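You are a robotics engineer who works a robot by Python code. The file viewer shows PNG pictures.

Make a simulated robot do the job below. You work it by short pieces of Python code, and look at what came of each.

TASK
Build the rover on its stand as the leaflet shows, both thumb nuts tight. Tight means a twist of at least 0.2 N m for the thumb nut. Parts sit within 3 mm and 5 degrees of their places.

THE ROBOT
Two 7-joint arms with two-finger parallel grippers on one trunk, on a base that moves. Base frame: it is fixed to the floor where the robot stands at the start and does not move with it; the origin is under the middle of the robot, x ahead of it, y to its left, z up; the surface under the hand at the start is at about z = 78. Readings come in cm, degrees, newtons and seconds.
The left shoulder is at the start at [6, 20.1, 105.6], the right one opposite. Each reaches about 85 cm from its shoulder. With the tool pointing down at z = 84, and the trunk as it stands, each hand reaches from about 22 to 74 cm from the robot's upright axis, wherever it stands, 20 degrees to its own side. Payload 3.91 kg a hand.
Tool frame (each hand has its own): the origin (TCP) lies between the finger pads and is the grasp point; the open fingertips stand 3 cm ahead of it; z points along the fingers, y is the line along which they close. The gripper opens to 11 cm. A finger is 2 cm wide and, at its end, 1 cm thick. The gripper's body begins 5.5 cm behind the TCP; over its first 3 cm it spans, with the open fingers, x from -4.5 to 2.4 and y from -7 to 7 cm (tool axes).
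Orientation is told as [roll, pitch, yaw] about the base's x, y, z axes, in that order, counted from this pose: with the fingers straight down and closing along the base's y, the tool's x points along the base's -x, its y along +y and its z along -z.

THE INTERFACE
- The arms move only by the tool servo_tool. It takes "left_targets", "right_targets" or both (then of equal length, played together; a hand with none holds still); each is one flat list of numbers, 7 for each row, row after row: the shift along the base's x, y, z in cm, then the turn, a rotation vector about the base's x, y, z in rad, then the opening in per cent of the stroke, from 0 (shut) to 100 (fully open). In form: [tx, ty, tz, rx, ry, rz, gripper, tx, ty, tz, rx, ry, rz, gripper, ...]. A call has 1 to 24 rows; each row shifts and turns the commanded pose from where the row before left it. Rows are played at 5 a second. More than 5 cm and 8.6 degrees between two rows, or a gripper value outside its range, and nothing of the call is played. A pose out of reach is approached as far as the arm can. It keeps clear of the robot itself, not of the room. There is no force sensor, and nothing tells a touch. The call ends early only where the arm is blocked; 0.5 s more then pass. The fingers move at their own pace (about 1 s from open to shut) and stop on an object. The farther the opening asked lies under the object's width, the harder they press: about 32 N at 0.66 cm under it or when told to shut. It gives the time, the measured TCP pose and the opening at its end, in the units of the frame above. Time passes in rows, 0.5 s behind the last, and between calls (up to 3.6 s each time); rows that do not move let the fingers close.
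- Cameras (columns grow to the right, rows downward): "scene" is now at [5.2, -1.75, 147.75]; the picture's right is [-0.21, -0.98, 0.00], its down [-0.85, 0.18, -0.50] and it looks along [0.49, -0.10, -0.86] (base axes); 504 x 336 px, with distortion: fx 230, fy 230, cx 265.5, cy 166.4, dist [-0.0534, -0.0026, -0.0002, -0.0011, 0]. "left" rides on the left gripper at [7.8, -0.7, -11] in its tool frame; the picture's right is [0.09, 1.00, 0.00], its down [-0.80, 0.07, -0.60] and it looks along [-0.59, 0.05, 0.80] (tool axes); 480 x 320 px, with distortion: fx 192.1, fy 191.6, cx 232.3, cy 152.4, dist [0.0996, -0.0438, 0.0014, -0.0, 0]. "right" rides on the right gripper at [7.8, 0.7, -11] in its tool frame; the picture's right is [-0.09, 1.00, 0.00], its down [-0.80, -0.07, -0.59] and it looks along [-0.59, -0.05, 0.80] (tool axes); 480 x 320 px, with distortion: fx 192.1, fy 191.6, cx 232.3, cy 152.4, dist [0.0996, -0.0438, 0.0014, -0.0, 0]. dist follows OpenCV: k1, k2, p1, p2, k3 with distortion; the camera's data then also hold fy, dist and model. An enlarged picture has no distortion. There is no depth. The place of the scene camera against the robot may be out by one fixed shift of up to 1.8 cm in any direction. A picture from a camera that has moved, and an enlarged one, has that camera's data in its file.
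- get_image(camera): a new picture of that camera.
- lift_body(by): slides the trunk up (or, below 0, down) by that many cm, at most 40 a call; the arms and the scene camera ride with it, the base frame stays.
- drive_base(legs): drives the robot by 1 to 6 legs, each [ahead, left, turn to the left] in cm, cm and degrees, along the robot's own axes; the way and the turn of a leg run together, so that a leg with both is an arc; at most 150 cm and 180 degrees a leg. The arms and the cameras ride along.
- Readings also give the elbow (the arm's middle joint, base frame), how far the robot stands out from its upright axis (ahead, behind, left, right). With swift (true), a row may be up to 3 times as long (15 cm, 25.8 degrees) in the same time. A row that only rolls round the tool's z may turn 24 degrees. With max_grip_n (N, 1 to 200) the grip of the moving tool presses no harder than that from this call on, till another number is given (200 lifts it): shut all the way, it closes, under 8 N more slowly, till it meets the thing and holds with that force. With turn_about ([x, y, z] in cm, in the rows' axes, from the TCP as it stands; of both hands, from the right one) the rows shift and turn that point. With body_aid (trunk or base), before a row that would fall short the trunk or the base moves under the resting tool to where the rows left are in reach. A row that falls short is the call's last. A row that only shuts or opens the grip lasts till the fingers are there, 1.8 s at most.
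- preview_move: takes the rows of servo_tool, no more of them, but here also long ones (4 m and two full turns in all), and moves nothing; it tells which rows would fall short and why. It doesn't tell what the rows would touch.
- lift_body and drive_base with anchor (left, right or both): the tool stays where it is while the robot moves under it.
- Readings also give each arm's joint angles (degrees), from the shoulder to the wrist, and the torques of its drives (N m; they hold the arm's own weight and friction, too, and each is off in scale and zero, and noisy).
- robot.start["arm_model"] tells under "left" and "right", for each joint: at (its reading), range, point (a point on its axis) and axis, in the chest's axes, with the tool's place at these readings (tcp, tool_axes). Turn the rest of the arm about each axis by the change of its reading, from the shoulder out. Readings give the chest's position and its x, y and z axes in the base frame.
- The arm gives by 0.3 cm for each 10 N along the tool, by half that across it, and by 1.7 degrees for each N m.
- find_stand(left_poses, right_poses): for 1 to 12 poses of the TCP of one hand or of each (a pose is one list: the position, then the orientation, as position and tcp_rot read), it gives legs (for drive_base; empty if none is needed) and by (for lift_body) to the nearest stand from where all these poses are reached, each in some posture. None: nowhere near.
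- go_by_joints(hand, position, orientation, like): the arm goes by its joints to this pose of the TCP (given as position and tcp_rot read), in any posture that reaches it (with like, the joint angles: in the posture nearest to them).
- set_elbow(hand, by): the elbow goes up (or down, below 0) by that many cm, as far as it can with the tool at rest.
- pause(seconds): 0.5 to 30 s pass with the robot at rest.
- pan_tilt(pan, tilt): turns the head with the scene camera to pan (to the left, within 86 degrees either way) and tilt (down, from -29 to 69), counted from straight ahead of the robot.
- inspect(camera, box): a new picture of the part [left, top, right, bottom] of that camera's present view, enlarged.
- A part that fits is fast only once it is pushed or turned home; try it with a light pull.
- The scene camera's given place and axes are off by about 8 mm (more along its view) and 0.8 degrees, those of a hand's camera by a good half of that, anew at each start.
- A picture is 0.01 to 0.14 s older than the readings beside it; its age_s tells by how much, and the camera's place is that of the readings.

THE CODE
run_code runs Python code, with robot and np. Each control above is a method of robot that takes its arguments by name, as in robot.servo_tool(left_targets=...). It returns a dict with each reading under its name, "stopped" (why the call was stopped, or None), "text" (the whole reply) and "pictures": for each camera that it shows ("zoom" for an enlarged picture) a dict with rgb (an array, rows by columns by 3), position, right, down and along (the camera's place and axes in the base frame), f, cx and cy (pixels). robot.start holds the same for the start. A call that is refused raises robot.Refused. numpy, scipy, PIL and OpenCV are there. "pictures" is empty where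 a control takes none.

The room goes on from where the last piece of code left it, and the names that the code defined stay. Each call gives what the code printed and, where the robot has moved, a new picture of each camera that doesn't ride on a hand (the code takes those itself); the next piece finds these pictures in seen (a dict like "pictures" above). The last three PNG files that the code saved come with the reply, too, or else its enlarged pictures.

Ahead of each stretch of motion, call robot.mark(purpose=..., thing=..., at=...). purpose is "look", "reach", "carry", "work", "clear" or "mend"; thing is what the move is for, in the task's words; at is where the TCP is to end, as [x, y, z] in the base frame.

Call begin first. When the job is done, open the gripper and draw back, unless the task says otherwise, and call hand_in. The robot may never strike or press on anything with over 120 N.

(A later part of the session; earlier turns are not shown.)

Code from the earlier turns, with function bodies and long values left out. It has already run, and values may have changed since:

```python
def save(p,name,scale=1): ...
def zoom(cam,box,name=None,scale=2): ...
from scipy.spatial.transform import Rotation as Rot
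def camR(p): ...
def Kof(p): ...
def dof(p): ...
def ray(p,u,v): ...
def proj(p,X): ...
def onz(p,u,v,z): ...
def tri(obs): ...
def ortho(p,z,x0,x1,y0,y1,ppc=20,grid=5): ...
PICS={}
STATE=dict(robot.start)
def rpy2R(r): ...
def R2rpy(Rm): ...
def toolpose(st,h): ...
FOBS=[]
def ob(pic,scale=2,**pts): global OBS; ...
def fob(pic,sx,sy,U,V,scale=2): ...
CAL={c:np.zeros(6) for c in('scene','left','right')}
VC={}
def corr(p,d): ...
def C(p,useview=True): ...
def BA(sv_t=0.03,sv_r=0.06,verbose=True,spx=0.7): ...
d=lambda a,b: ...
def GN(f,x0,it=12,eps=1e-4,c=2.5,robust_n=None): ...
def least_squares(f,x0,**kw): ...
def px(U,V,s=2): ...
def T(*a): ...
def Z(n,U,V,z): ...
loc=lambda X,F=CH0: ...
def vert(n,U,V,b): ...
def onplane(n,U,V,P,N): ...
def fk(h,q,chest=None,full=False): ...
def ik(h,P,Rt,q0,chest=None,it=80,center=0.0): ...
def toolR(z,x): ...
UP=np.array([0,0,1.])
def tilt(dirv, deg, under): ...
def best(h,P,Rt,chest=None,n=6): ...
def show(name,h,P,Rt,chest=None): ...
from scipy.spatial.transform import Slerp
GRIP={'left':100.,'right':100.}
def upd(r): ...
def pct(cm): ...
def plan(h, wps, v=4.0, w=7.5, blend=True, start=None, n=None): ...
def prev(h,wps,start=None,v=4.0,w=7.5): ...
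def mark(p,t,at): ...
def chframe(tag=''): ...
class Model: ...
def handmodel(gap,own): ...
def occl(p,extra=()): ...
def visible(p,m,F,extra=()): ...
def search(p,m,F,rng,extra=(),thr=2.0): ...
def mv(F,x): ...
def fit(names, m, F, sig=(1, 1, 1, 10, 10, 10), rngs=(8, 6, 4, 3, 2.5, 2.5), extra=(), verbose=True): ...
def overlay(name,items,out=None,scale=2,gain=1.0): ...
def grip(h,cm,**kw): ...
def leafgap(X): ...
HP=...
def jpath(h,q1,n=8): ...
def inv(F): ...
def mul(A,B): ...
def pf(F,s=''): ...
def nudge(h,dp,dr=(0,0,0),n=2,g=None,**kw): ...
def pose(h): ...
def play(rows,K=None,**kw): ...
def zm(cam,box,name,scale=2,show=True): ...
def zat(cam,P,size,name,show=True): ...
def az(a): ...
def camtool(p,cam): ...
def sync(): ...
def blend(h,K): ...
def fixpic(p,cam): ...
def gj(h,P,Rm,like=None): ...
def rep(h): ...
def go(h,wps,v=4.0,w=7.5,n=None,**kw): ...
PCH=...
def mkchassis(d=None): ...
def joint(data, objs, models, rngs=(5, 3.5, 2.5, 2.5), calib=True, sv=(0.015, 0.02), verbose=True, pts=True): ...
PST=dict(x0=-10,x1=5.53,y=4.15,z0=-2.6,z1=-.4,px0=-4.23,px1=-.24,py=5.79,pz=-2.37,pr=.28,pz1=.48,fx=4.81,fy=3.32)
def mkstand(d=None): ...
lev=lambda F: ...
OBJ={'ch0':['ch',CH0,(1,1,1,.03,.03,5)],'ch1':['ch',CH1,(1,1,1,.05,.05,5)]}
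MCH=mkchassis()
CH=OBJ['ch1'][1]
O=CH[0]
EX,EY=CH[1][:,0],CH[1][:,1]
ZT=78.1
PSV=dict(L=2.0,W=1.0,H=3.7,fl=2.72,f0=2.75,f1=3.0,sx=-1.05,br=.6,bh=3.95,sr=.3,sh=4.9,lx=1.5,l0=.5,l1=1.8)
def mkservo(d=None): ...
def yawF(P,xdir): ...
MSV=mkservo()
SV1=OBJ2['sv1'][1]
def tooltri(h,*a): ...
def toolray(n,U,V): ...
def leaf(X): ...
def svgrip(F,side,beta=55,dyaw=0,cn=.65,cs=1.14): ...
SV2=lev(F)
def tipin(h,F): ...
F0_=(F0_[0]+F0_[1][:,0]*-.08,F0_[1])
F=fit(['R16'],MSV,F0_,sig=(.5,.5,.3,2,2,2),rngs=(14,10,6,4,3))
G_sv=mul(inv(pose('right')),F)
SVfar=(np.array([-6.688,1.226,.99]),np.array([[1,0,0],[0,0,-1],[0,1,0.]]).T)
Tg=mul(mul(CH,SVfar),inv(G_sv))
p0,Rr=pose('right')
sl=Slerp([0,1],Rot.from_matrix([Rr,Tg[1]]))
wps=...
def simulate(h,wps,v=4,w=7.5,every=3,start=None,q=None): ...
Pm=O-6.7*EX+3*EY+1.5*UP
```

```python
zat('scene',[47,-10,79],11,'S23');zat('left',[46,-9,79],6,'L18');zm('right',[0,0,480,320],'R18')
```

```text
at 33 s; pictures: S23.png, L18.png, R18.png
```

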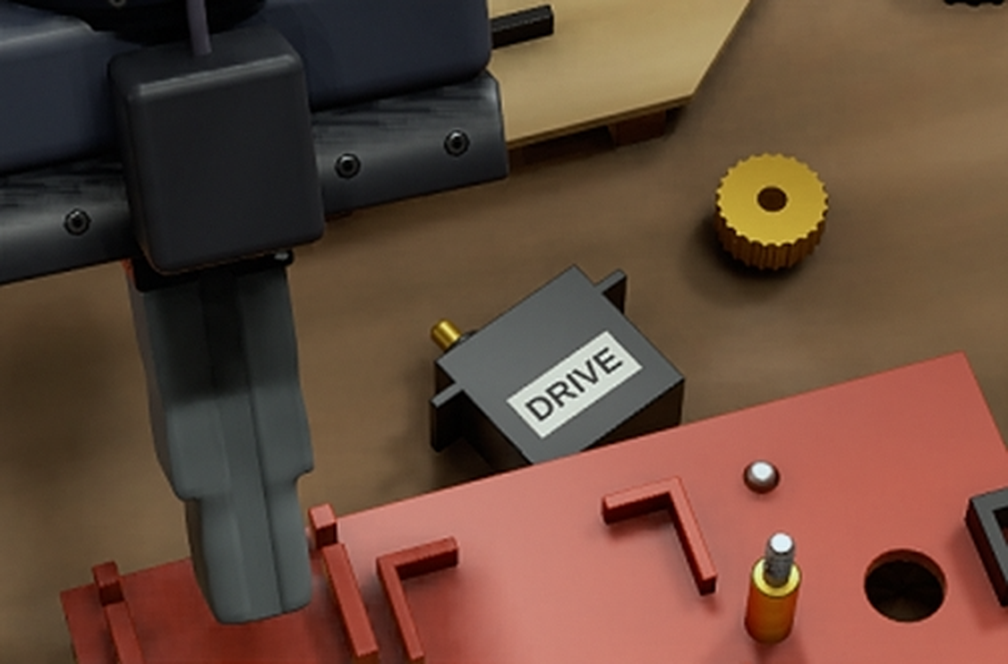

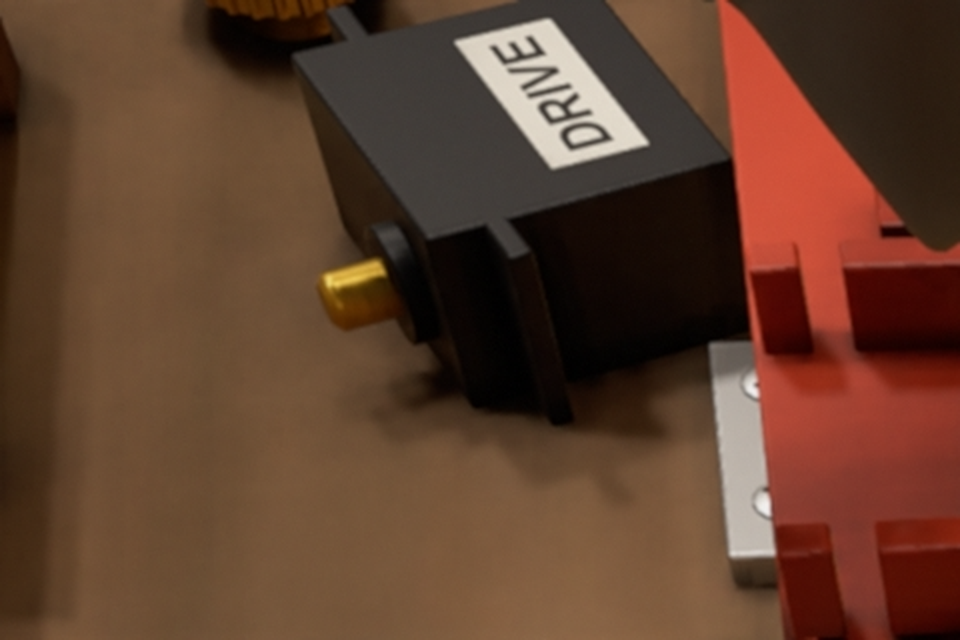

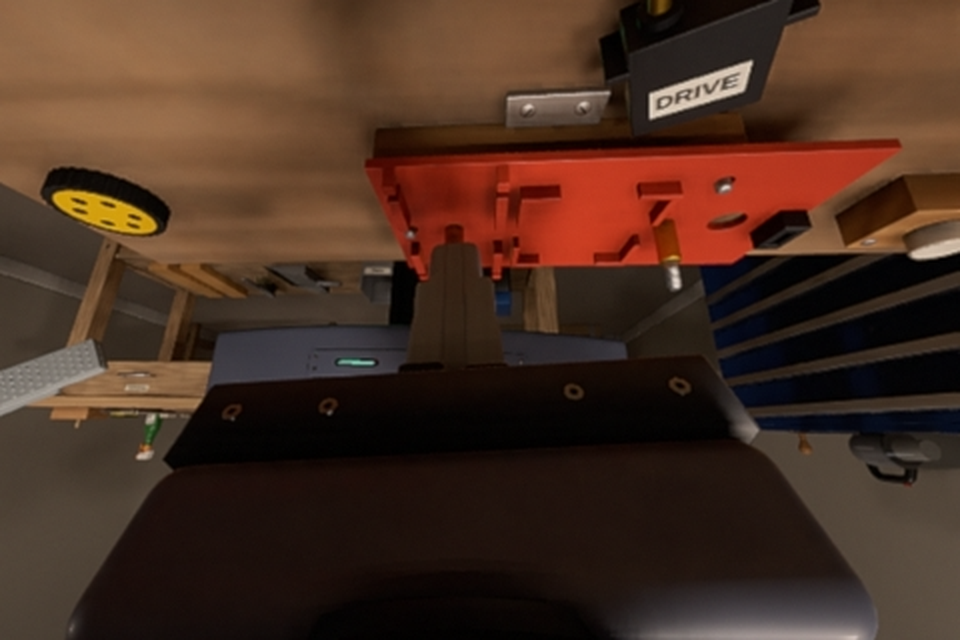

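```python
zt=ZT+1.98
c=[Z('S23',*a,zt) for a in[(575,264),(685,379),(438,357)]];print(c)
xd=c[0]-c[2];xd/=np.linalg.norm(xd);sd=np.cross(UP,xd)
F=((c[0]+c[2])/2-3.748*sd-.99*UP,np.stack([xd,-UP,sd],1))
F=fit(['S23'],MSV,F,sig=(.5,.05,.5,.3,5,.3),extra=[(MCH,CH)],rngs=(5,4,3,2.5));pf(F)
Fl=fit(['L18'],MSV,F,sig=(.5,.3,.5,.3,5,.3),extra=[(MCH,CH)],rngs=(12,8,6,4,3,2.5));pf(Fl)
overlay('S23',[(MSV,F),(MCH,CH)]);overlay('L18',[(MSV,Fl),(MCH,CH)])
pf(mul(inv(CH),F),'in rover frame')
pf(mul(inv(CH),fit(['S22','S23'],MCH,CH,sig=(.3,.3,.05,.05,.05,1),rngs=(4,3,2.5))),'chassis scene')
pf(mul(inv(CH),fit(['L17'],MCH,CH,sig=(.3,.3,.3,.2,.2,1),rngs=(6,4,3,2.5))),'chassis left')
pf(mul(inv(CH),fit(['R17'],MCH,CH,sig=(.3,.3,.3,.3,.3,1),rngs=(14,10,6,4,3,2.5))),'chassis right')
overlay('R17',[(MCH,CH)])
```

```text
[array([ 48.003, -11.65 ,  80.08 ]), array([ 44.64 , -13.363,  80.08 ]), array([46.246, -8.213, 80.08 ])]
fit ['S23'] n 483 med px 0.45 moved [-0.013  0.05   0.031 -0.611 -0.458  0.36 ] sd [0.019 0.047 0.022 0.221 0.174 0.222]
 [ 43.81  -11.612  79.04 ] [-90.61   0.36 -62.46]
fit ['L18'] n 540 med px 0.72 moved [ 0.204  0.116 -0.029  0.313  0.016 -0.651] sd [0.05  0.028 0.013 0.113 0.09  0.116]
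 [ 43.877 -11.806  78.923] [-90.3   -0.29 -62.47]
in rover frame [ 2.425  5.952 -1.874] [-90.57   0.38  21.97]
fit ['S22', 'S23'] n 1312 med px 0.46 moved [-0.036  0.074  0.044 -0.034 -0.002 -0.085] sd [0.003 0.012 0.023 0.046 0.042 0.033]
chassis scene [-0.036  0.074  0.044] [-0.03 -0.   -0.08]
fit ['L17'] n 651 med px 0.45 moved [-0.015  0.132 -0.006  0.01  -0.014  0.191] sd [0.026 0.006 0.013 0.061 0.073 0.048]
chassis left [-0.015  0.132 -0.006] [ 0.01 -0.01  0.19]
fit ['R17'] n 781 med px 0.27 moved [-0.006  0.283 -0.183 -0.236  0.177 -0.053] sd [0.003 0.016 0.011 0.065 0.061 0.05 ]
chassis right [-0.006  0.283 -0.183] [-0.24  0.18 -0.05]
at 33 s; pictures: S23.png, L18.png, R17.png
```

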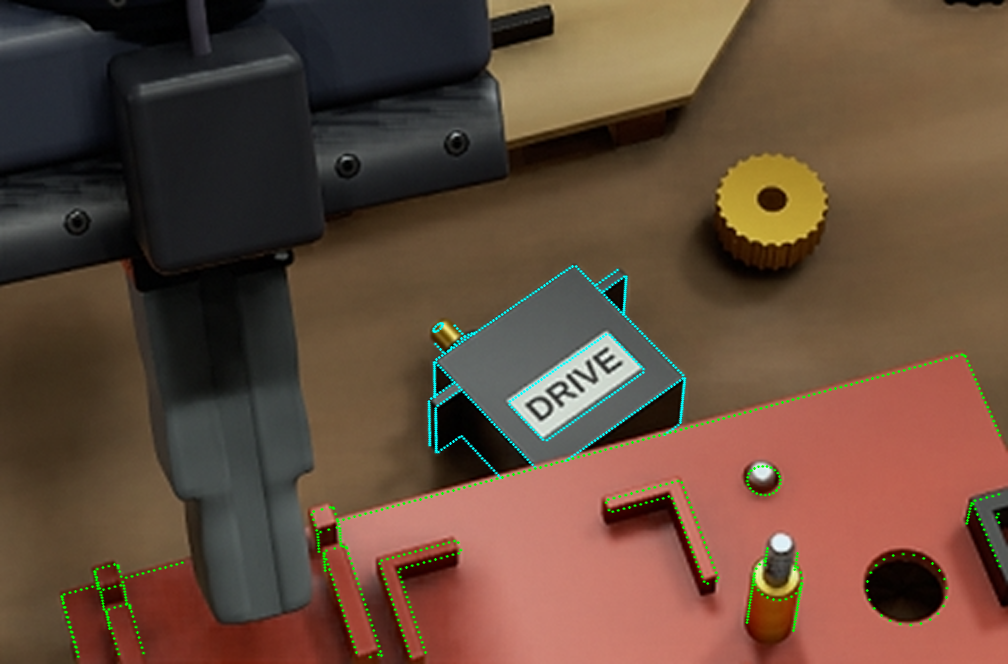

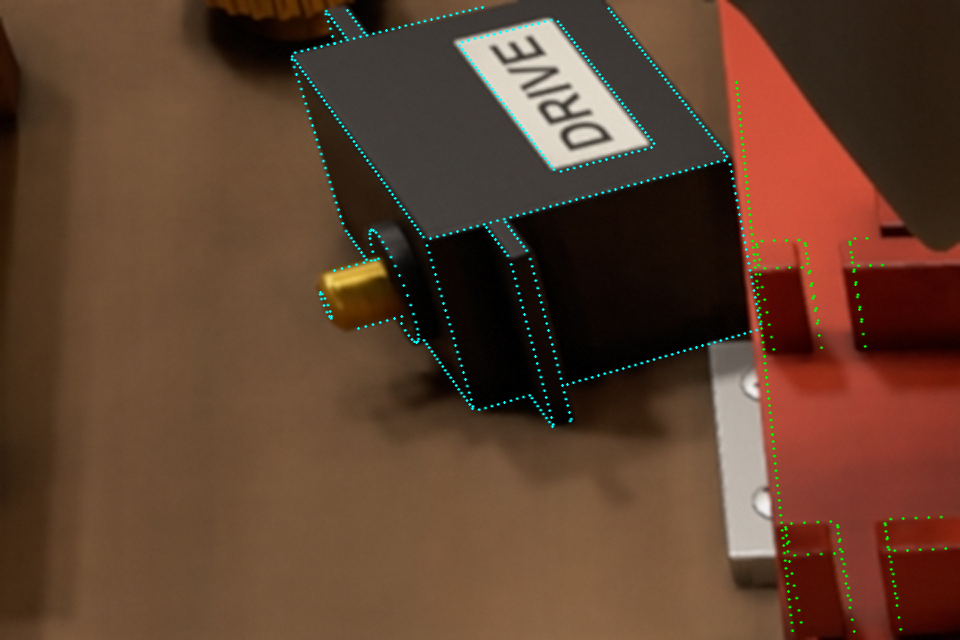

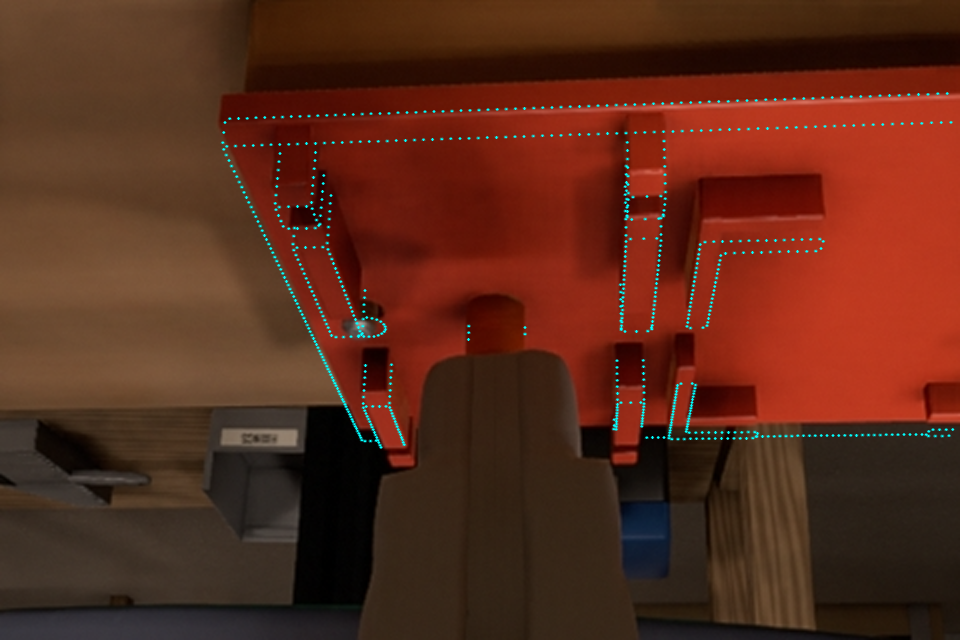

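```python
def anchor(names,m,F,sig=(.4,.4,.4,.4,.4,.6),rngs=(14,10,6,4,3,2.5),extra=(),verbose=True):
    # put this view's camera where the known object says it is
    G=fit(names,m,F,sig=sig,rngs=rngs,extra=extra,verbose=verbose);p=PICS[names[0]];q=C(p)
    Fc=mul(mul(F,inv(G)),(q['position'],camR(q)));rel=mul(inv((np.array(p['position'],float),camR(p))),Fc)
    VC[p['cam'],p['view']]=np.r_[rel[0],np.degrees(Rot.from_matrix(rel[1]).as_rotvec())]-CAL[p['cam']];return G
CH=lev(fit(['S22','S23'],MCH,CH,sig=(.3,.3,.01,.05,.05,1),rngs=(4,3,2.5)))
zm('right',[150,0,480,170],'R19',show=False)
anchor(['R17'],MCH,CH);anchor(['L17'],MCH,CH)
anchor(['R13'],MSV,SV2,sig=(.4,.4,.4,.1,.1,.2));anchor(['R15'],MSV,SV2,sig=(.4,.4,.4,.1,.1,.2));anchor(['R11'],MSV,SV2,sig=(.4,.4,.4,.1,.1,.2))
FOBS.append(('R13',1,-1,*px(183,474)));FOBS.append(('R13',1,1,*px(795,425)))
PST.update(z1=-.44,z0=-2.8)
STF=lev(fit(['S2','R1'],mkstand(),(CH[0]+[0,0,-.12],CH[1]),sig=(1,1,1,.05,.05,5),rngs=(6,4,3)))
OBJ={'ch0':['ch',OBJ['ch0'][1],(1,1,1,.03,.03,5)],'ch1':['ch',OBJ['ch1'][1],(1,1,1,.05,.05,5)],'ch2':['ch',CH,(1,1,1,.05,.05,5)],'sv1':['sv',SV1,(1,1,.2,.03,.03,5)],'sv2':['sv',SV2,(1,1,.2,.03,.03,5)],'sv3':['sv',F,(1,.2,1,.05,5,.05)],'st':['st',STF,(1,1,1,.03,.03,5)]}
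DATA=[(n,'ch0') for n in['L1','R2','S1','L5','L6','L8','L9']]+[(n,'ch1') for n in['S19','L15','L16']]+[(n,'ch2') for n in['S22','S23','L17','R17','R19']]+[('S7','sv1'),('S20','sv1'),('R3','sv1'),('R11','sv2'),('R13','sv2'),('R15','sv2'),('S23','sv3'),('L18','sv3'),('R19','sv3'),('S2','st'),('R1','st')]
MOD={'ch':[mkchassis,PCH,{}],'sv':[mkservo,PSV,{k:.02 for k in('W','H','f0','f1','l0','l1','bh','sh')}],'st':[mkstand,PST,{'pz':.1,'pz1':.1}]}
joint(DATA,OBJ,MOD,rngs=(4,3,2.5),calib=True,sv=(.03,.06))
```

```text
fit ['S22', 'S23'] n 1311 med px 0.47 moved [-0.032  0.094  0.006 -0.025 -0.004 -0.083] sd [0.002 0.006 0.009 0.046 0.043 0.033]
fit ['R17'] n 781 med px 0.27 moved [ 0.025  0.189 -0.19  -0.268  0.152  0.028] sd [0.003 0.016 0.011 0.065 0.062 0.05 ]
fit ['L17'] n 651 med px 0.45 moved [ 0.016  0.039 -0.012 -0.015 -0.046  0.274] sd [0.026 0.006 0.013 0.063 0.077 0.048]
fit ['R13'] n 543 med px 0.21 moved [-0.     0.001 -0.    -0.069 -0.03   0.003] sd [0.005 0.009 0.015 0.074 0.078 0.098]
fit ['R15'] n 540 med px 0.28 moved [-0.029 -0.027  0.063 -0.195 -0.008 -0.113] sd [0.004 0.006 0.012 0.067 0.074 0.084]
fit ['R11'] n 545 med px 0.26 moved [-0.029  0.167 -0.088 -0.164  0.009  0.044] sd [0.004 0.011 0.019 0.067 0.071 0.084]
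fit ['S2', 'R1'] n 1288 med px 0.19 moved [-0.013 -0.009 -0.091 -0.034 -0.006  0.163] sd [0.004 0.004 0.011 0.044 0.045 0.032]
   left 0 ch0 1655 med px 0.38 [-0.023 -0.034 -0.04   0.107 -0.072  0.003]
   right 0 ch0 1531 med px 0.21 [-0.04   0.017 -0.027 -0.107 -0.026 -0.051]
   scene 0 ch0 1664 med px 0.15 [-0.009 -0.011 -0.001 -0.     0.008  0.028]
   left 1 ch0 827 med px 0.41 [ 0.036  0.033  0.013 -0.006  0.039  0.007]
   left 1 ch0 392 med px 0.29 [ 0.036  0.033  0.013 -0.006  0.039  0.007]
   left 2 ch0 617 med px 0.45 [ 0.018 -0.093 -0.003  0.053  0.038  0.005]
   left 2 ch0 420 med px 0.55 [ 0.018 -0.093 -0.003  0.053  0.038  0.005]
   scene 11 ch1 1737 med px 0.28 [ 0.006  0.005 -0.017  0.006 -0.003 -0.   ]
   left 11 ch1 1042 med px 0.26 [-0.011  0.017  0.007 -0.007 -0.01  -0.011]
   left 11 ch1 1146 med px 0.29 [-0.011  0.017  0.007 -0.007 -0.01  -0.011]
   scene 15 ch2 696 med px 0.49 [ 0.002  0.006  0.018 -0.014 -0.009 -0.033]
   scene 15 ch2 619 med px 0.44 [ 0.002  0.006  0.018 -0.014 -0.009 -0.033]
   left 15 ch2 666 med px 0.47 [-0.027  0.021  0.035 -0.079 -0.006  0.013]
   right 15 ch2 761 med px 0.29 [-0.003  0.071  0.005 -0.017  0.029  0.007]
   right 15 ch2 1375 med px 0.31 [-0.003  0.071  0.005 -0.017  0.029  0.007]
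   scene 0 sv1 599 med px 0.21 [-0.009 -0.011 -0.001 -0.     0.008  0.028]
   scene 11 sv1 599 med px 0.17 [ 0.006  0.005 -0.017  0.006 -0.003 -0.   ]
   right 0 sv1 591 med px 0.20 [-0.04   0.017 -0.027 -0.107 -0.026 -0.051]
   right 11 sv2 544 med px 0.42 [-0.009  0.063 -0.043 -0.072 -0.026  0.01 ]
   right 12 sv2 545 med px 0.29 [-0.01  -0.03  -0.001  0.035 -0.028  0.011]
   right 13 sv2 539 med px 0.41 [ 0.022 -0.033  0.041  0.063  0.009 -0.013]
   scene 15 sv3 476 med px 0.49 [ 0.002  0.006  0.018 -0.014 -0.009 -0.033]
   left 15 sv3 542 med px 0.70 [-0.027  0.021  0.035 -0.079 -0.006  0.013]
   right 15 sv3 573 med px 0.24 [-0.003  0.071  0.005 -0.017  0.029  0.007]
   scene 0 st 641 med px 0.20 [-0.009 -0.011 -0.001 -0.     0.008  0.028]
   right 0 st 647 med px 0.21 [-0.04   0.017 -0.027 -0.107 -0.026 -0.051]
{'scene': array([-0.965, -0.259,  0.617, -0.805, -0.284, -0.526]), 'left': array([ 0.162,  0.335, -0.421,  0.03 ,  0.205, -0.264]), 'right': array([-0.141, -0.152, -0.806,  0.172,  0.078, -0.036])} [0.951 2.848 0.082] fing res [-0.28   0.935 -0.513  0.385  0.199 -0.133  0.843  0.195  0.655 -0.806  0.784 -0.722 -0.334  0.4   -0.395 -0.129  0.379 -0.932 -0.022 -0.181]
ch0 [53.729 11.402 79.859] [  0.    -0.   -84.42]
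ch1 [37.658 -9.8   80.804] [ -0.05  -0.02 -84.43]
ch2 [37.764 -9.76  80.719] [ -0.07   0.04 -84.39]
sv1 [ 50.541 -32.143  77.883] [-0.    0.01 42.68]
sv2 [ 73.113 -33.65   77.979] [  -0.01   -0.01 -103.48]
sv3 [ 43.814 -11.611  78.858] [-90.6    0.33 -62.72]
st [37.747 -9.734 80.631] [ -0.01   0.01 -84.32]
ch {}
sv {'W': 0.991, 'H': 3.743, 'f0': 2.799, 'f1': 3.039, 'l0': 0.69, 'l1': 1.929, 'bh': 4.034, 'sh': 4.87}
st {'pz': -2.415, 'pz1': 0.514}
at 33 s; pictures: 139_zoom.png
```

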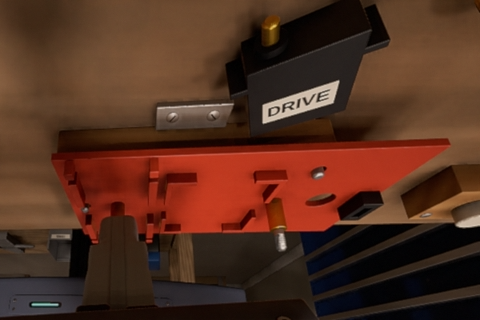

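```python
MSV=mkservo();CH=lev(OBJ['ch2'][1]);O=CH[0];EX,EY=CH[1][:,0],CH[1][:,1];ZT=77.9;SV1=OBJ['sv1'][1];SV3=OBJ['sv3'][1]
xd=SV3[1][:,0].copy();xd[2]=0;xd/=np.linalg.norm(xd);SV3=(SV3[0],np.stack([xd,-UP,np.cross(UP,xd)],1))
def flgrip(F,side,al=35,cn=-.14,cs=2.44):
    n=side*F[1][:,1];s=F[1][:,2];a=np.radians(al)
    Rm=toolR(-n*np.cos(a)-s*np.sin(a),-n*np.sin(a)+s*np.cos(a));c=F[0]+n*cn+s*cs
    return c-2.95*Rm[:,2],Rm
Pg,Rg=flgrip(SV3,-1);print(Pg,R2rpy(Rg))
p0,Rr=pose('right')
wps=[(p0+[1.5,-.5,1.8],None,3),((p0+Pg)/2+[2,0,4.2],None,6),(Pg-3.5*Rg[:,2]+[0,0,1],Rg,6.8)]
simulate('right',wps+[(Pg,Rg)],every=2);prev('right',wps+[(Pg,Rg)])
```

```text
[47.486 -9.717 81.134] [   0.     -35.    -152.718]
0 [41.9 -3.5 87.1] [   1.   65.   31.   78.  -29.   86. -142.] e 0.0 elbow [ 37. -25. 119.] minz 83.7 leaf 10.2
2 [46.5 -6.7 87.5] [   2.   68.   30.   67.  -32.   94. -150.] e 0.0 elbow [ 37. -25. 117.] minz 84.0 leaf 6.6
4 [48.5 -8.2 85.7] [  -1.   72.   28.   61.  -40.   98. -162.] e 0.0 elbow [ 38. -23. 115.] minz 82.6 leaf 4.2
6 [47.9 -9.5 82.1] [  -0.   75.   26.   64.  -45.   95. -166.] e 0.0 elbow [ 39. -23. 114.] minz 79.1 leaf 3.1
7 [47.5 -9.7 81.1] [   0.   75.   26.   65.  -45.   94. -165.] e 0.02 elbow [ 39. -23. 114.] minz 78.1 leaf 3.0
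every row is in reach
at 33 s; pictures: scene
```

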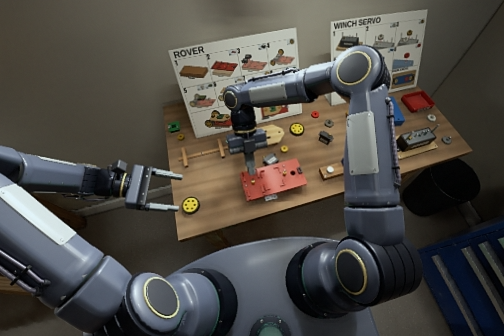

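```python
mark('mend','fallen servo',Pg)
go('right',wps,v=2.8)
zat('right',SV3[0]+SV3[1][:,2]*2.5,6.5,'R20',show=False)
F=fit(['R20'],MSV,SV3,sig=(.5,.3,.5,.2,3,.2),rngs=(14,10,6,4,3),extra=[(MCH,CH)]);pf(F);overlay('R20',[(MSV,F)],gain=1.6)
```

```text
!! deviation right [-0.     0.157  0.529]
right t 35.0 [49.28 -8.66 85.43] [  -0.31  -35.27 -152.58] gap 6.75 q [-2.7, 72.8, 26.4, 60.7, -42.5, 99.2, -167.1] tq [-7.57, -12.8, 5.79, -3.48, 0.1, 0.75, -0.07] chest [0.17, 0.04, 105.54]
   err [-0.01  -0.137 -0.425] [-0.103 -0.357  0.039]
fit ['R20'] n 527 med px 0.33 moved [ 0.008 -0.103  0.065 -0.547 -0.423  0.117] sd [0.008 0.012 0.02  0.112 0.154 0.128]
 [ 43.875 -11.589  78.961] [-90.55   0.12 -62.3 ]
at 35 s; pictures: scene, R20.png
```

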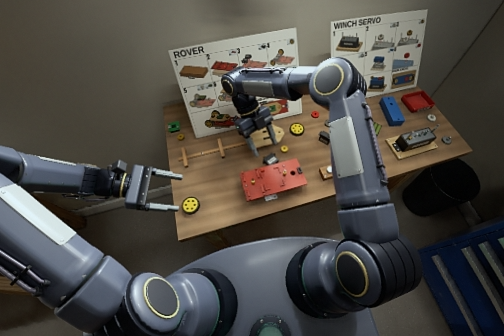

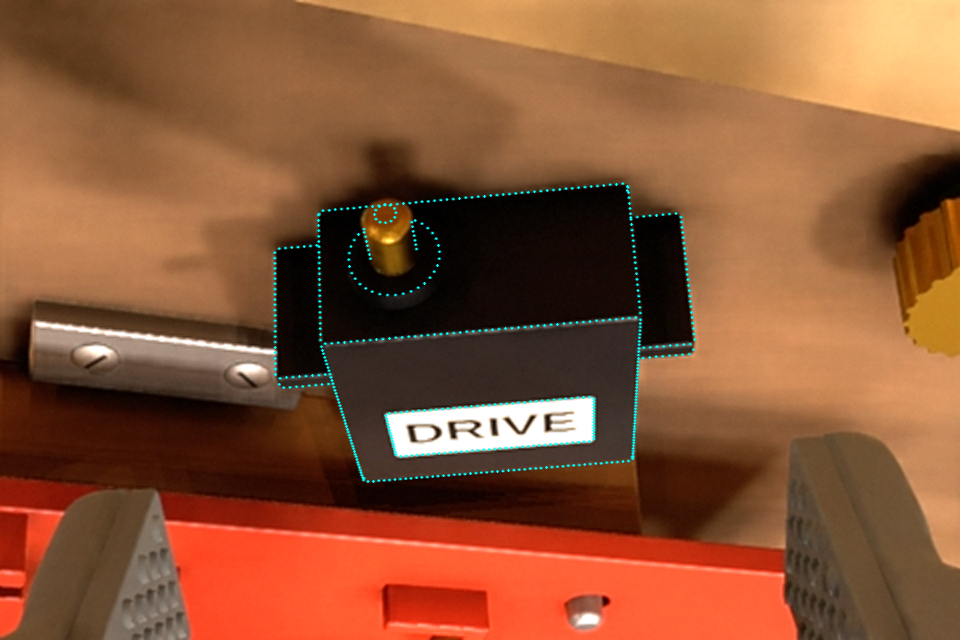

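```python
xd=F[1][:,0].copy();xd[2]=0;xd/=np.linalg.norm(xd);SV3=(F[0],np.stack([xd,-UP,np.cross(UP,xd)],1))
Pg,Rg=flgrip(SV3,-1)
go('right',[(Pg-1.5*Rg[:,2],Rg),(Pg,Rg)],v=1.6)
zat('right',SV3[0]+SV3[1][:,2]*2.5,5.5,'R21',show=False)
F=fit(['R21'],MSV,SV3,sig=(.5,.3,.5,.2,3,.2),rngs=(14,10,6,4,3),extra=[(MCH,CH)]);pf(F);overlay('R21',[(MSV,F)],gain=1.6);print(tipin('right',F));pf(mul(inv(pose('right')),F),'in tool')
```

```text
right t 36.2 [47.61 -9.54 81.35] [   0.05  -34.83 -152.25] gap 6.75 q [-0.5, 74.4, 25.1, 66.0, -44.3, 92.7, -165.5] tq [-7.32, -13.17, 5.24, -2.63, 0.07, 0.56, -0.03] chest [0.18, 0.03, 105.54]
   err [-0.078 -0.124 -0.108] [-0.043  0.165 -0.076]
fit ['R21'] n 525 med px 0.38 moved [-0.063 -0.082 -0.016 -0.329  0.277  0.08 ] sd [0.006 0.007 0.016 0.096 0.13  0.103]
 [ 43.832 -11.54   79.044] [-90.33   0.08 -62.57]
[array([-0.02,  0.65,  3.38]), array([-0.02,  0.1 ,  2.59]), array([-0.02, -0.44,  1.8 ])]
in tool [-2.193  0.003  4.331] [124.5   -0.3   90.22]
at 36 s; pictures: scene, R21.png
```

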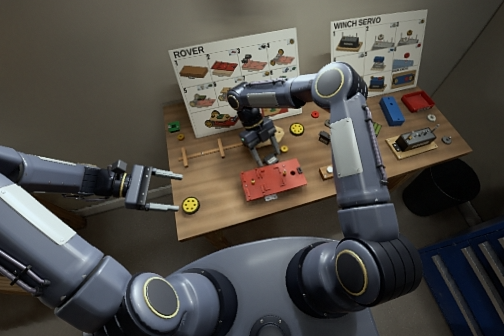

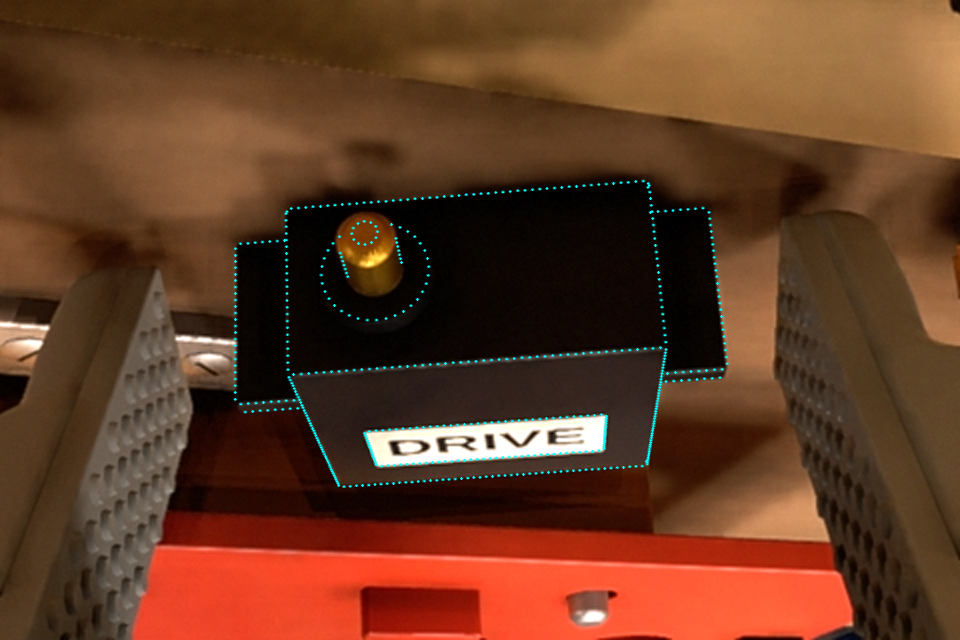

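```python
dp=-F[1][:,2]*.15-UP*.08
play({'right':np.array([np.r_[dp,0,0,0,GRIP['right']],np.r_[np.zeros(6),0]])});rep('right')
zat('right',SV3[0]+SV3[1][:,2]*2.5,5.5,'R22',show=False)
F=fit(['R22'],MSV,F,sig=(.5,.3,.5,2,3,2),rngs=(14,10,6,4,3),extra=[(MCH,CH)]);pf(F);overlay('R22',[(MSV,F)],gain=1.6);print(tipin('right',F));G_sv=mul(inv(pose('right')),F);pf(G_sv,'in tool')
```

```text
right t 37.9 [47.53 -9.64 81.04] [   0.13  -35.01 -152.36] gap 5.28 q [-0.5, 74.6, 25.0, 65.9, -44.3, 92.8, -165.5] tq [-7.84, -12.53, 5.55, -2.92, 0.14, 0.56, -0.06] chest [0.17, 0.04, 105.55]
fit ['R22'] n 507 med px 0.42 moved [ 0.022  0.136  0.085 -0.111 -0.28   0.015] sd [0.007 0.007 0.017 0.11  0.137 0.12 ]
 [ 43.916 -11.521  78.907] [-90.44   0.1  -62.29]
[array([0.02, 0.81, 3.18]), array([0.02, 0.27, 2.39]), array([ 0.02, -0.28,  1.6 ])]
in tool [-2.118 -0.022  4.082] [124.57  -0.17  89.89]
at 38 s; pictures: scene, R22.png
```

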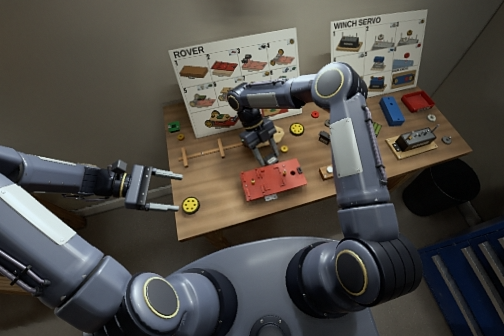

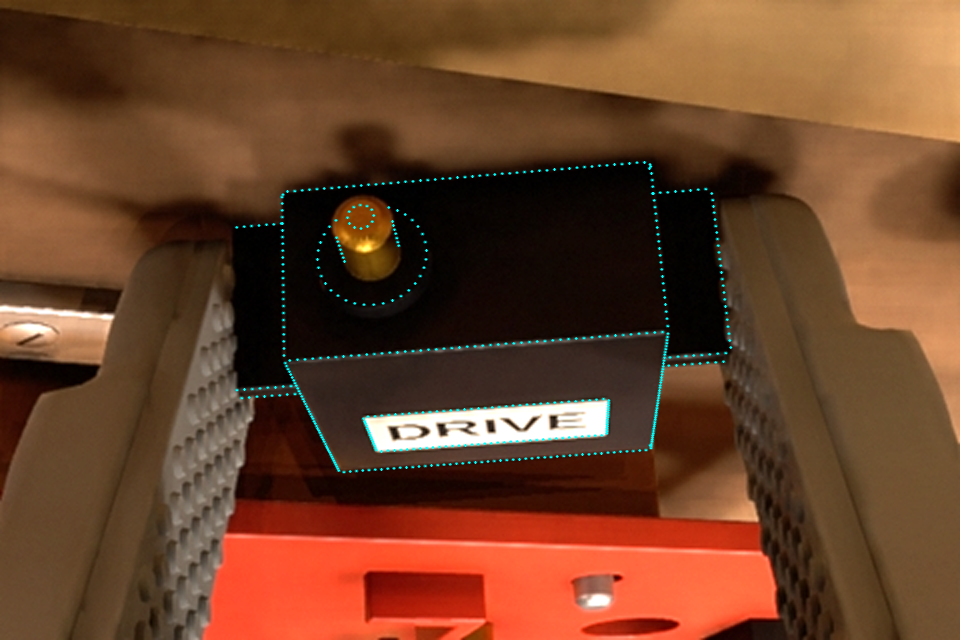

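```python
Tg=mul(mul(CH,SVfar),inv(G_sv));print(Tg[0],R2rpy(Tg[1]))
p0,Rr=pose('right')
mark('carry','far servo',Tg[0])
go('right',[(p0+.3*EY+[0,0,2.5],None),(p0-1*EX+[0,0,5.3],None),(Tg[0]+1.2*EY+.6*EX+[0,0,2.6],Tg[1]),(Tg[0]+.1*EY+[0,0,1.5],Tg[1])],v=2.4,w=5)
Pm=O-6.7*EX+3*EY+1.5*UP
def relfit(name,m,Fg,sig=(.4,.4,.4,3,3,3),Mb=None,Fb=None,ex=(),gain=1.4,asig=(.4,.4,.4,.3,.3,.4),rngs=(14,10,6,4,3,2.5),show=True):
    Mb=Mb or MCH;Fb=Fb or CH;names=[name] if isinstance(name,str) else name
    anchor(names,Mb,Fb,sig=asig,extra=[(m,Fg)]+list(ex),rngs=rngs)
    F=fit(names,m,Fg,sig=sig,rngs=rngs,extra=[(Mb,Fb)]+list(ex))
    if show: overlay(names[0],[(m,F),(Mb,Fb)]+list(ex),gain=gain)
    return F
zat('right',Pm,7,'R23',show=False);zat('left',Pm,5.5,'L19',show=False);zat('scene',Pm,7,'S24',show=False)
Fg=mul(pose('right'),G_sv)
Fh=fit(['R23'],MSV,Fg,sig=(.3,.3,.3,3,1,1),rngs=(10,6,4,3),extra=[(MCH,CH)]);pf(mul(inv(pose('right')),Fh),'in tool')
goal=mul(CH,SVfar)
def off(F,goal,s=''):
    dp=CH[1].T@(F[0]-goal[0]);dr=CH[1].T@np.degrees(Rot.from_matrix(F[1]@goal[1].T).as_rotvec());print(s,'off',dp.round(3),'rot',dr.round(2));return dp,dr
for n in['R23','L19','S24']:
    F=relfit(n,MSV,Fh,rngs=(14,10,6,4,3,2.5) if n!='S24' else (5,4,3,2.5));off(F,goal,n)
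```

```text
[42.373 -2.602 83.868] [   0.244  -34.574 -174.527]
right t 40.3 [42.43 -2.78 85.65] [   0.47  -34.38 -174.82] gap 5.28 q [-2.7, 67.7, 28.0, 76.1, -30.2, 85.7, -140.0] tq [-6.93, -12.22, 6.37, -2.54, 0.28, 0.49, -0.09] chest [0.17, 0.04, 105.54]
   err [ 0.046  0.193 -0.283] [0.168 0.212 0.165]
fit ['R23'] n 509 med px 0.44 moved [ 0.003  0.008 -0.023 -0.088 -0.042  0.042] sd [0.008 0.009 0.021 0.135 0.161 0.141]
in tool [-2.133 -0.019  4.102] [124.49  -0.18  89.83]
fit ['R23'] n 390 med px 0.36 moved [-0.028  0.052  0.182 -0.119  0.061  0.031] sd [0.008 0.026 0.016 0.124 0.093 0.118]
fit ['R23'] n 489 med px 0.42 moved [ 0.027  0.189 -0.064  0.082 -0.002 -0.09 ] sd [0.008 0.009 0.022 0.136 0.165 0.144]
R23 off [ 0.213 -0.044  1.572] rot [ 0.19 -0.24 -0.12]
fit ['L19'] n 377 med px 0.45 moved [ 0.069 -0.041  0.069  0.146  0.028  0.018] sd [0.035 0.017 0.019 0.109 0.104 0.115]
fit ['L19'] n 220 med px 0.55 moved [-1.131 -0.303  0.01  -0.068  0.684  8.835] sd [0.072 0.041 0.006 0.303 0.17  0.221]
L19 off [-0.946  0.032  2.061] rot [ 0.05  8.69 -0.8 ]
fit ['S24'] n 569 med px 0.51 moved [ 0.018  0.087 -0.122  0.015 -0.142 -0.014] sd [0.006 0.034 0.07  0.158 0.142 0.065]
fit ['S24'] n 514 med px 0.6 moved [ 0.045  0.265 -0.008  0.459 -0.189  0.461] sd [0.009 0.094 0.049 0.243 0.125 0.231]
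S24 off [0.231 0.012 1.496] rot [0.57 0.32 0.07]
at 40 s; pictures: scene, R23.png, L19.png, S24.png
```

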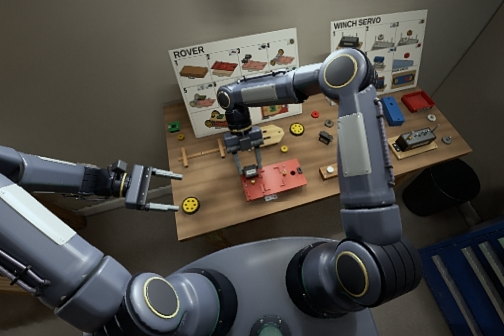

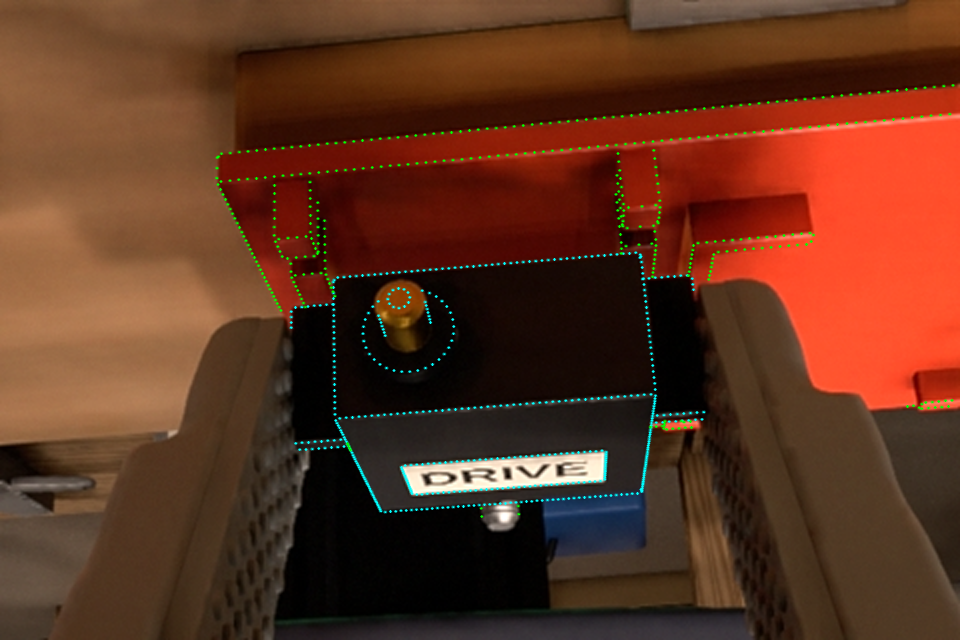

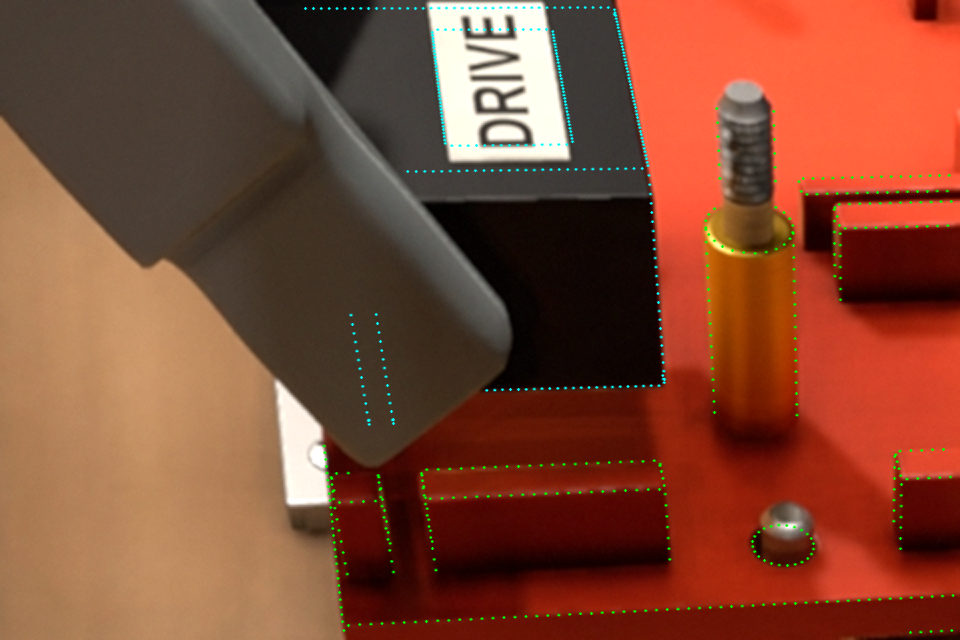

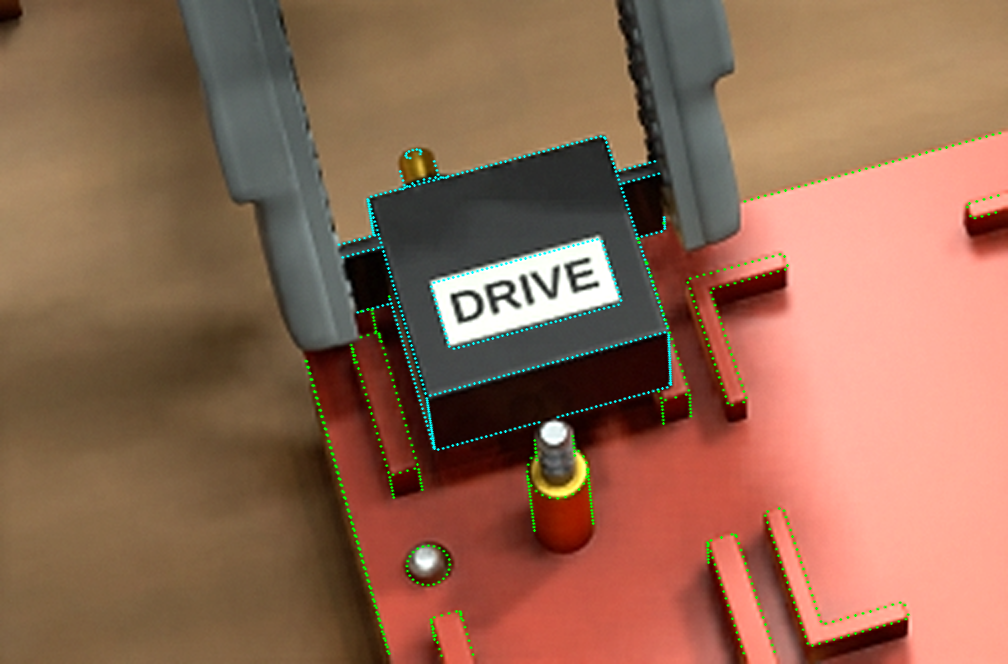

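```python
F=fit(['R23','S24','L19'],MSV,F,sig=(.3,.3,.3,1,1,1),rngs=(4,3,2.5),extra=[(MCH,CH)]);dp,dr=off(F,goal,'all')
def step(h,dp_r,dr_r=(0,0,0),about=None,n=2,**kw):
    # shift and turn in the rover's axes, the turn about a world point
    dpw=CH[1]@np.array(dp_r,float);drw=CH[1]@np.array(dr_r,float)
    if about is not None:
        v=pose(h)[0]-about;dpw=dpw+Rot.from_rotvec(np.radians(drw)).apply(v)-v
    p0,R0_=pose(h);play({h:np.array([np.r_[dpw/n,np.radians(drw)/n,GRIP[h]]]*n)},**kw);rep(h);p1,R1_=pose(h)
    print('   asked',CH[1].T@dpw,'moved',CH[1].T@(p1-p0),CH[1].T@np.degrees(Rot.from_matrix(R1_@R0_.T).as_rotvec()))
    return mul((p1,R1_),inv((p0,R0_)))
D=step('right',[-dp[0],-dp[1],1.08-dp[2]],[-dr[0],0,-dr[2]],about=F[0]+2*F[1][:,2])
Fg=mul(D,F)
def look(tag,P,Fg,m,cams=('right','left','scene'),sizes=(7,5.5,7),sig=(.3,.3,.3,1.5,1.5,1.5),ex=(),show=True,gain=1.4,rh=(8,6,4,3,2.5)):
    names=[]
    for c,s in zip(cams,sizes):
        n=c[0].upper()+tag;zat(c,P,s,n,show=False);names.append(n)
        anchor([n],MCH,CH,sig=(.3,.3,.3,.2,.2,.3) if c!='scene' else (.2,.2,.03,.03,.03,.1),extra=[(m,Fg)]+list(ex),rngs=(12,8,6,4,3,2.5) if c!='scene' else (4,3,2.5),verbose=False)
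    F=fit(names,m,Fg,sig=sig,rngs=rh,extra=[(MCH,CH)]+list(ex))
    if show:
        for n in names: overlay(n,[(m,F),(MCH,CH)]+list(ex),gain=gain)
    return F
F=look('25',Pm,Fg,MSV);dp,dr=off(F,goal)
```

```text
fit ['R23', 'S24', 'L19'] n 1197 med px 0.55 moved [-0.015 -0.075 -0.037 -0.282  0.117 -0.685] sd [0.004 0.004 0.003 0.1   0.075 0.089]
all off [ 0.217 -0.026  1.571] rot [ 0.28 -0.37 -0.05]
right t 41.1 [42.43 -2.42 85.05] [   0.44  -34.41 -174.71] gap 5.28 q [-3.0, 68.5, 27.8, 75.7, -30.4, 85.3, -139.9] tq [-7.43, -11.84, 6.18, -2.97, 0.28, 0.46, -0.07] chest [0.17, 0.04, 105.54]
   asked [-0.219  0.037 -0.502] moved [-0.36   0.034 -0.604] [-0.027  0.028  0.094]
fit ['R25', 'L25', 'S25'] n 1290 med px 0.6 moved [ 0.032 -0.08  -0.039  0.114 -0.031  0.043] sd [0.004 0.004 0.003 0.094 0.071 0.08 ]
 off [-0.106 -0.032  1.049] rot [ 0.37 -0.3   0.07]
at 41 s; pictures: scene, R25.png, L25.png, S25.png
```

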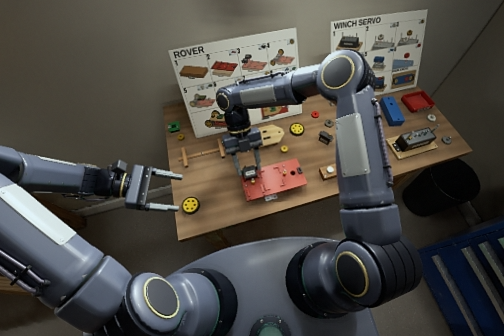

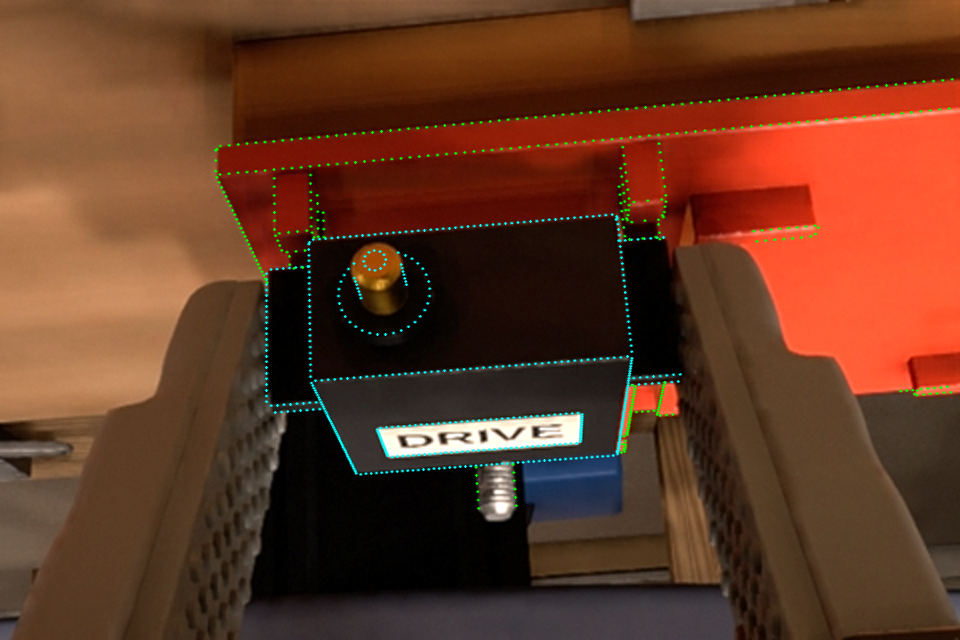

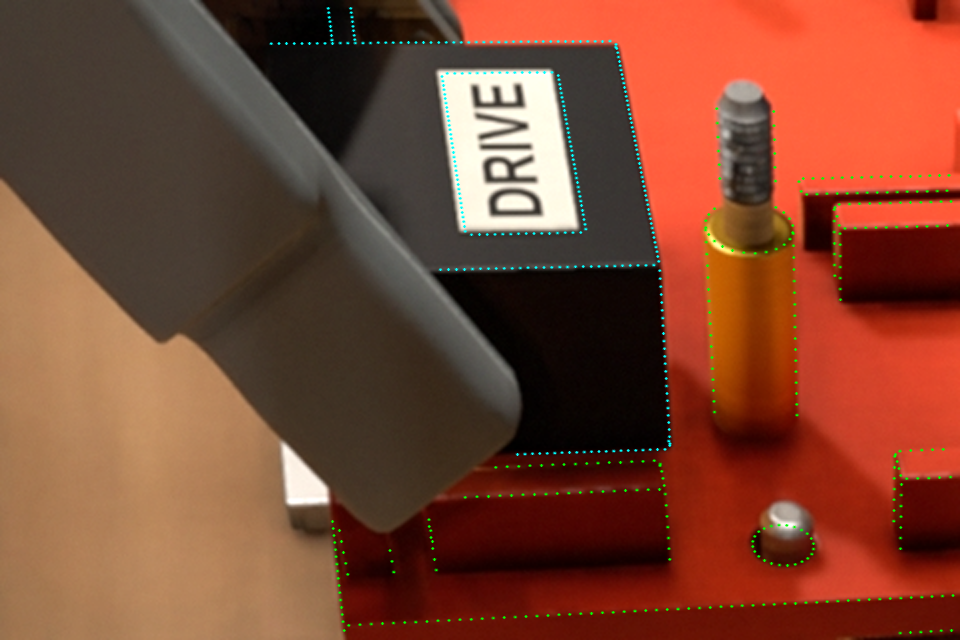

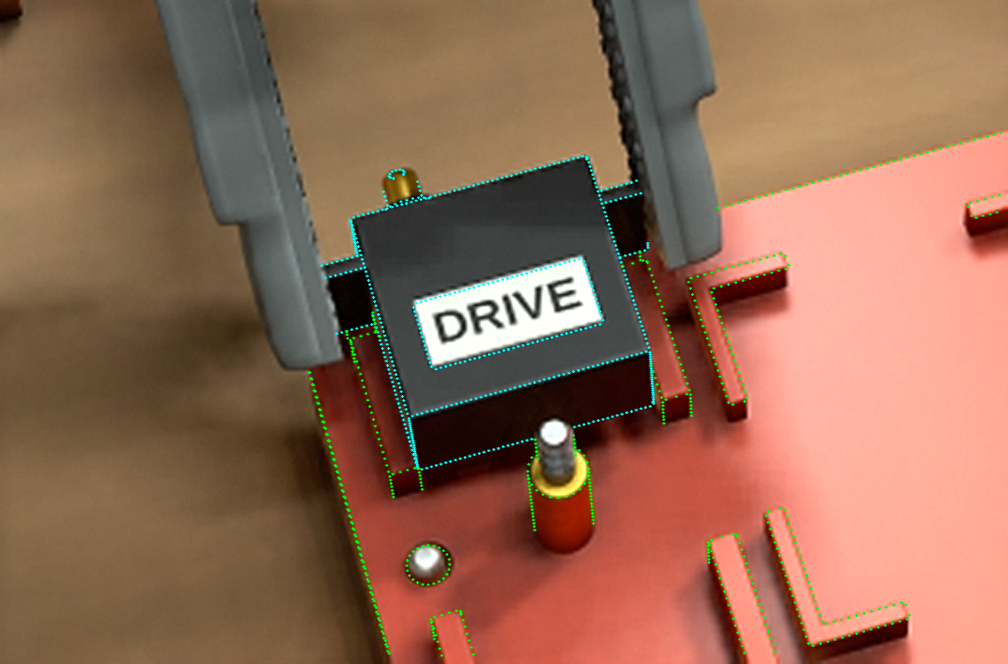

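```python
D=step('right',[.09,.035,-.05],n=1)
F=look('26',Pm,mul(D,F),MSV,show=False);dp,dr=off(F,goal)
```

```text
right t 41.5 [42.39 -2.45 84.96] [   0.44  -34.36 -174.7 ] gap 5.28 q [-2.9, 68.6, 27.8, 75.8, -30.4, 85.2, -139.9] tq [-6.82, -12.04, 6.08, -2.47, 0.28, 0.49, -0.03] chest [0.17, 0.04, 105.54]
   asked [ 0.09   0.035 -0.05 ] moved [ 0.019 -0.038 -0.091] [ 0.048 -0.004  0.013]
fit ['R26', 'L26', 'S26'] n 1277 med px 0.64 moved [-0.046 -0.032  0.056 -0.06   0.029 -0.007] sd [0.004 0.004 0.003 0.097 0.072 0.08 ]
 off [-0.132 -0.013  0.987] rot [ 0.36 -0.31  0.06]
at 42 s; pictures: scene, 178_zoom.png, 180_zoom.png, 182_zoom.png
```

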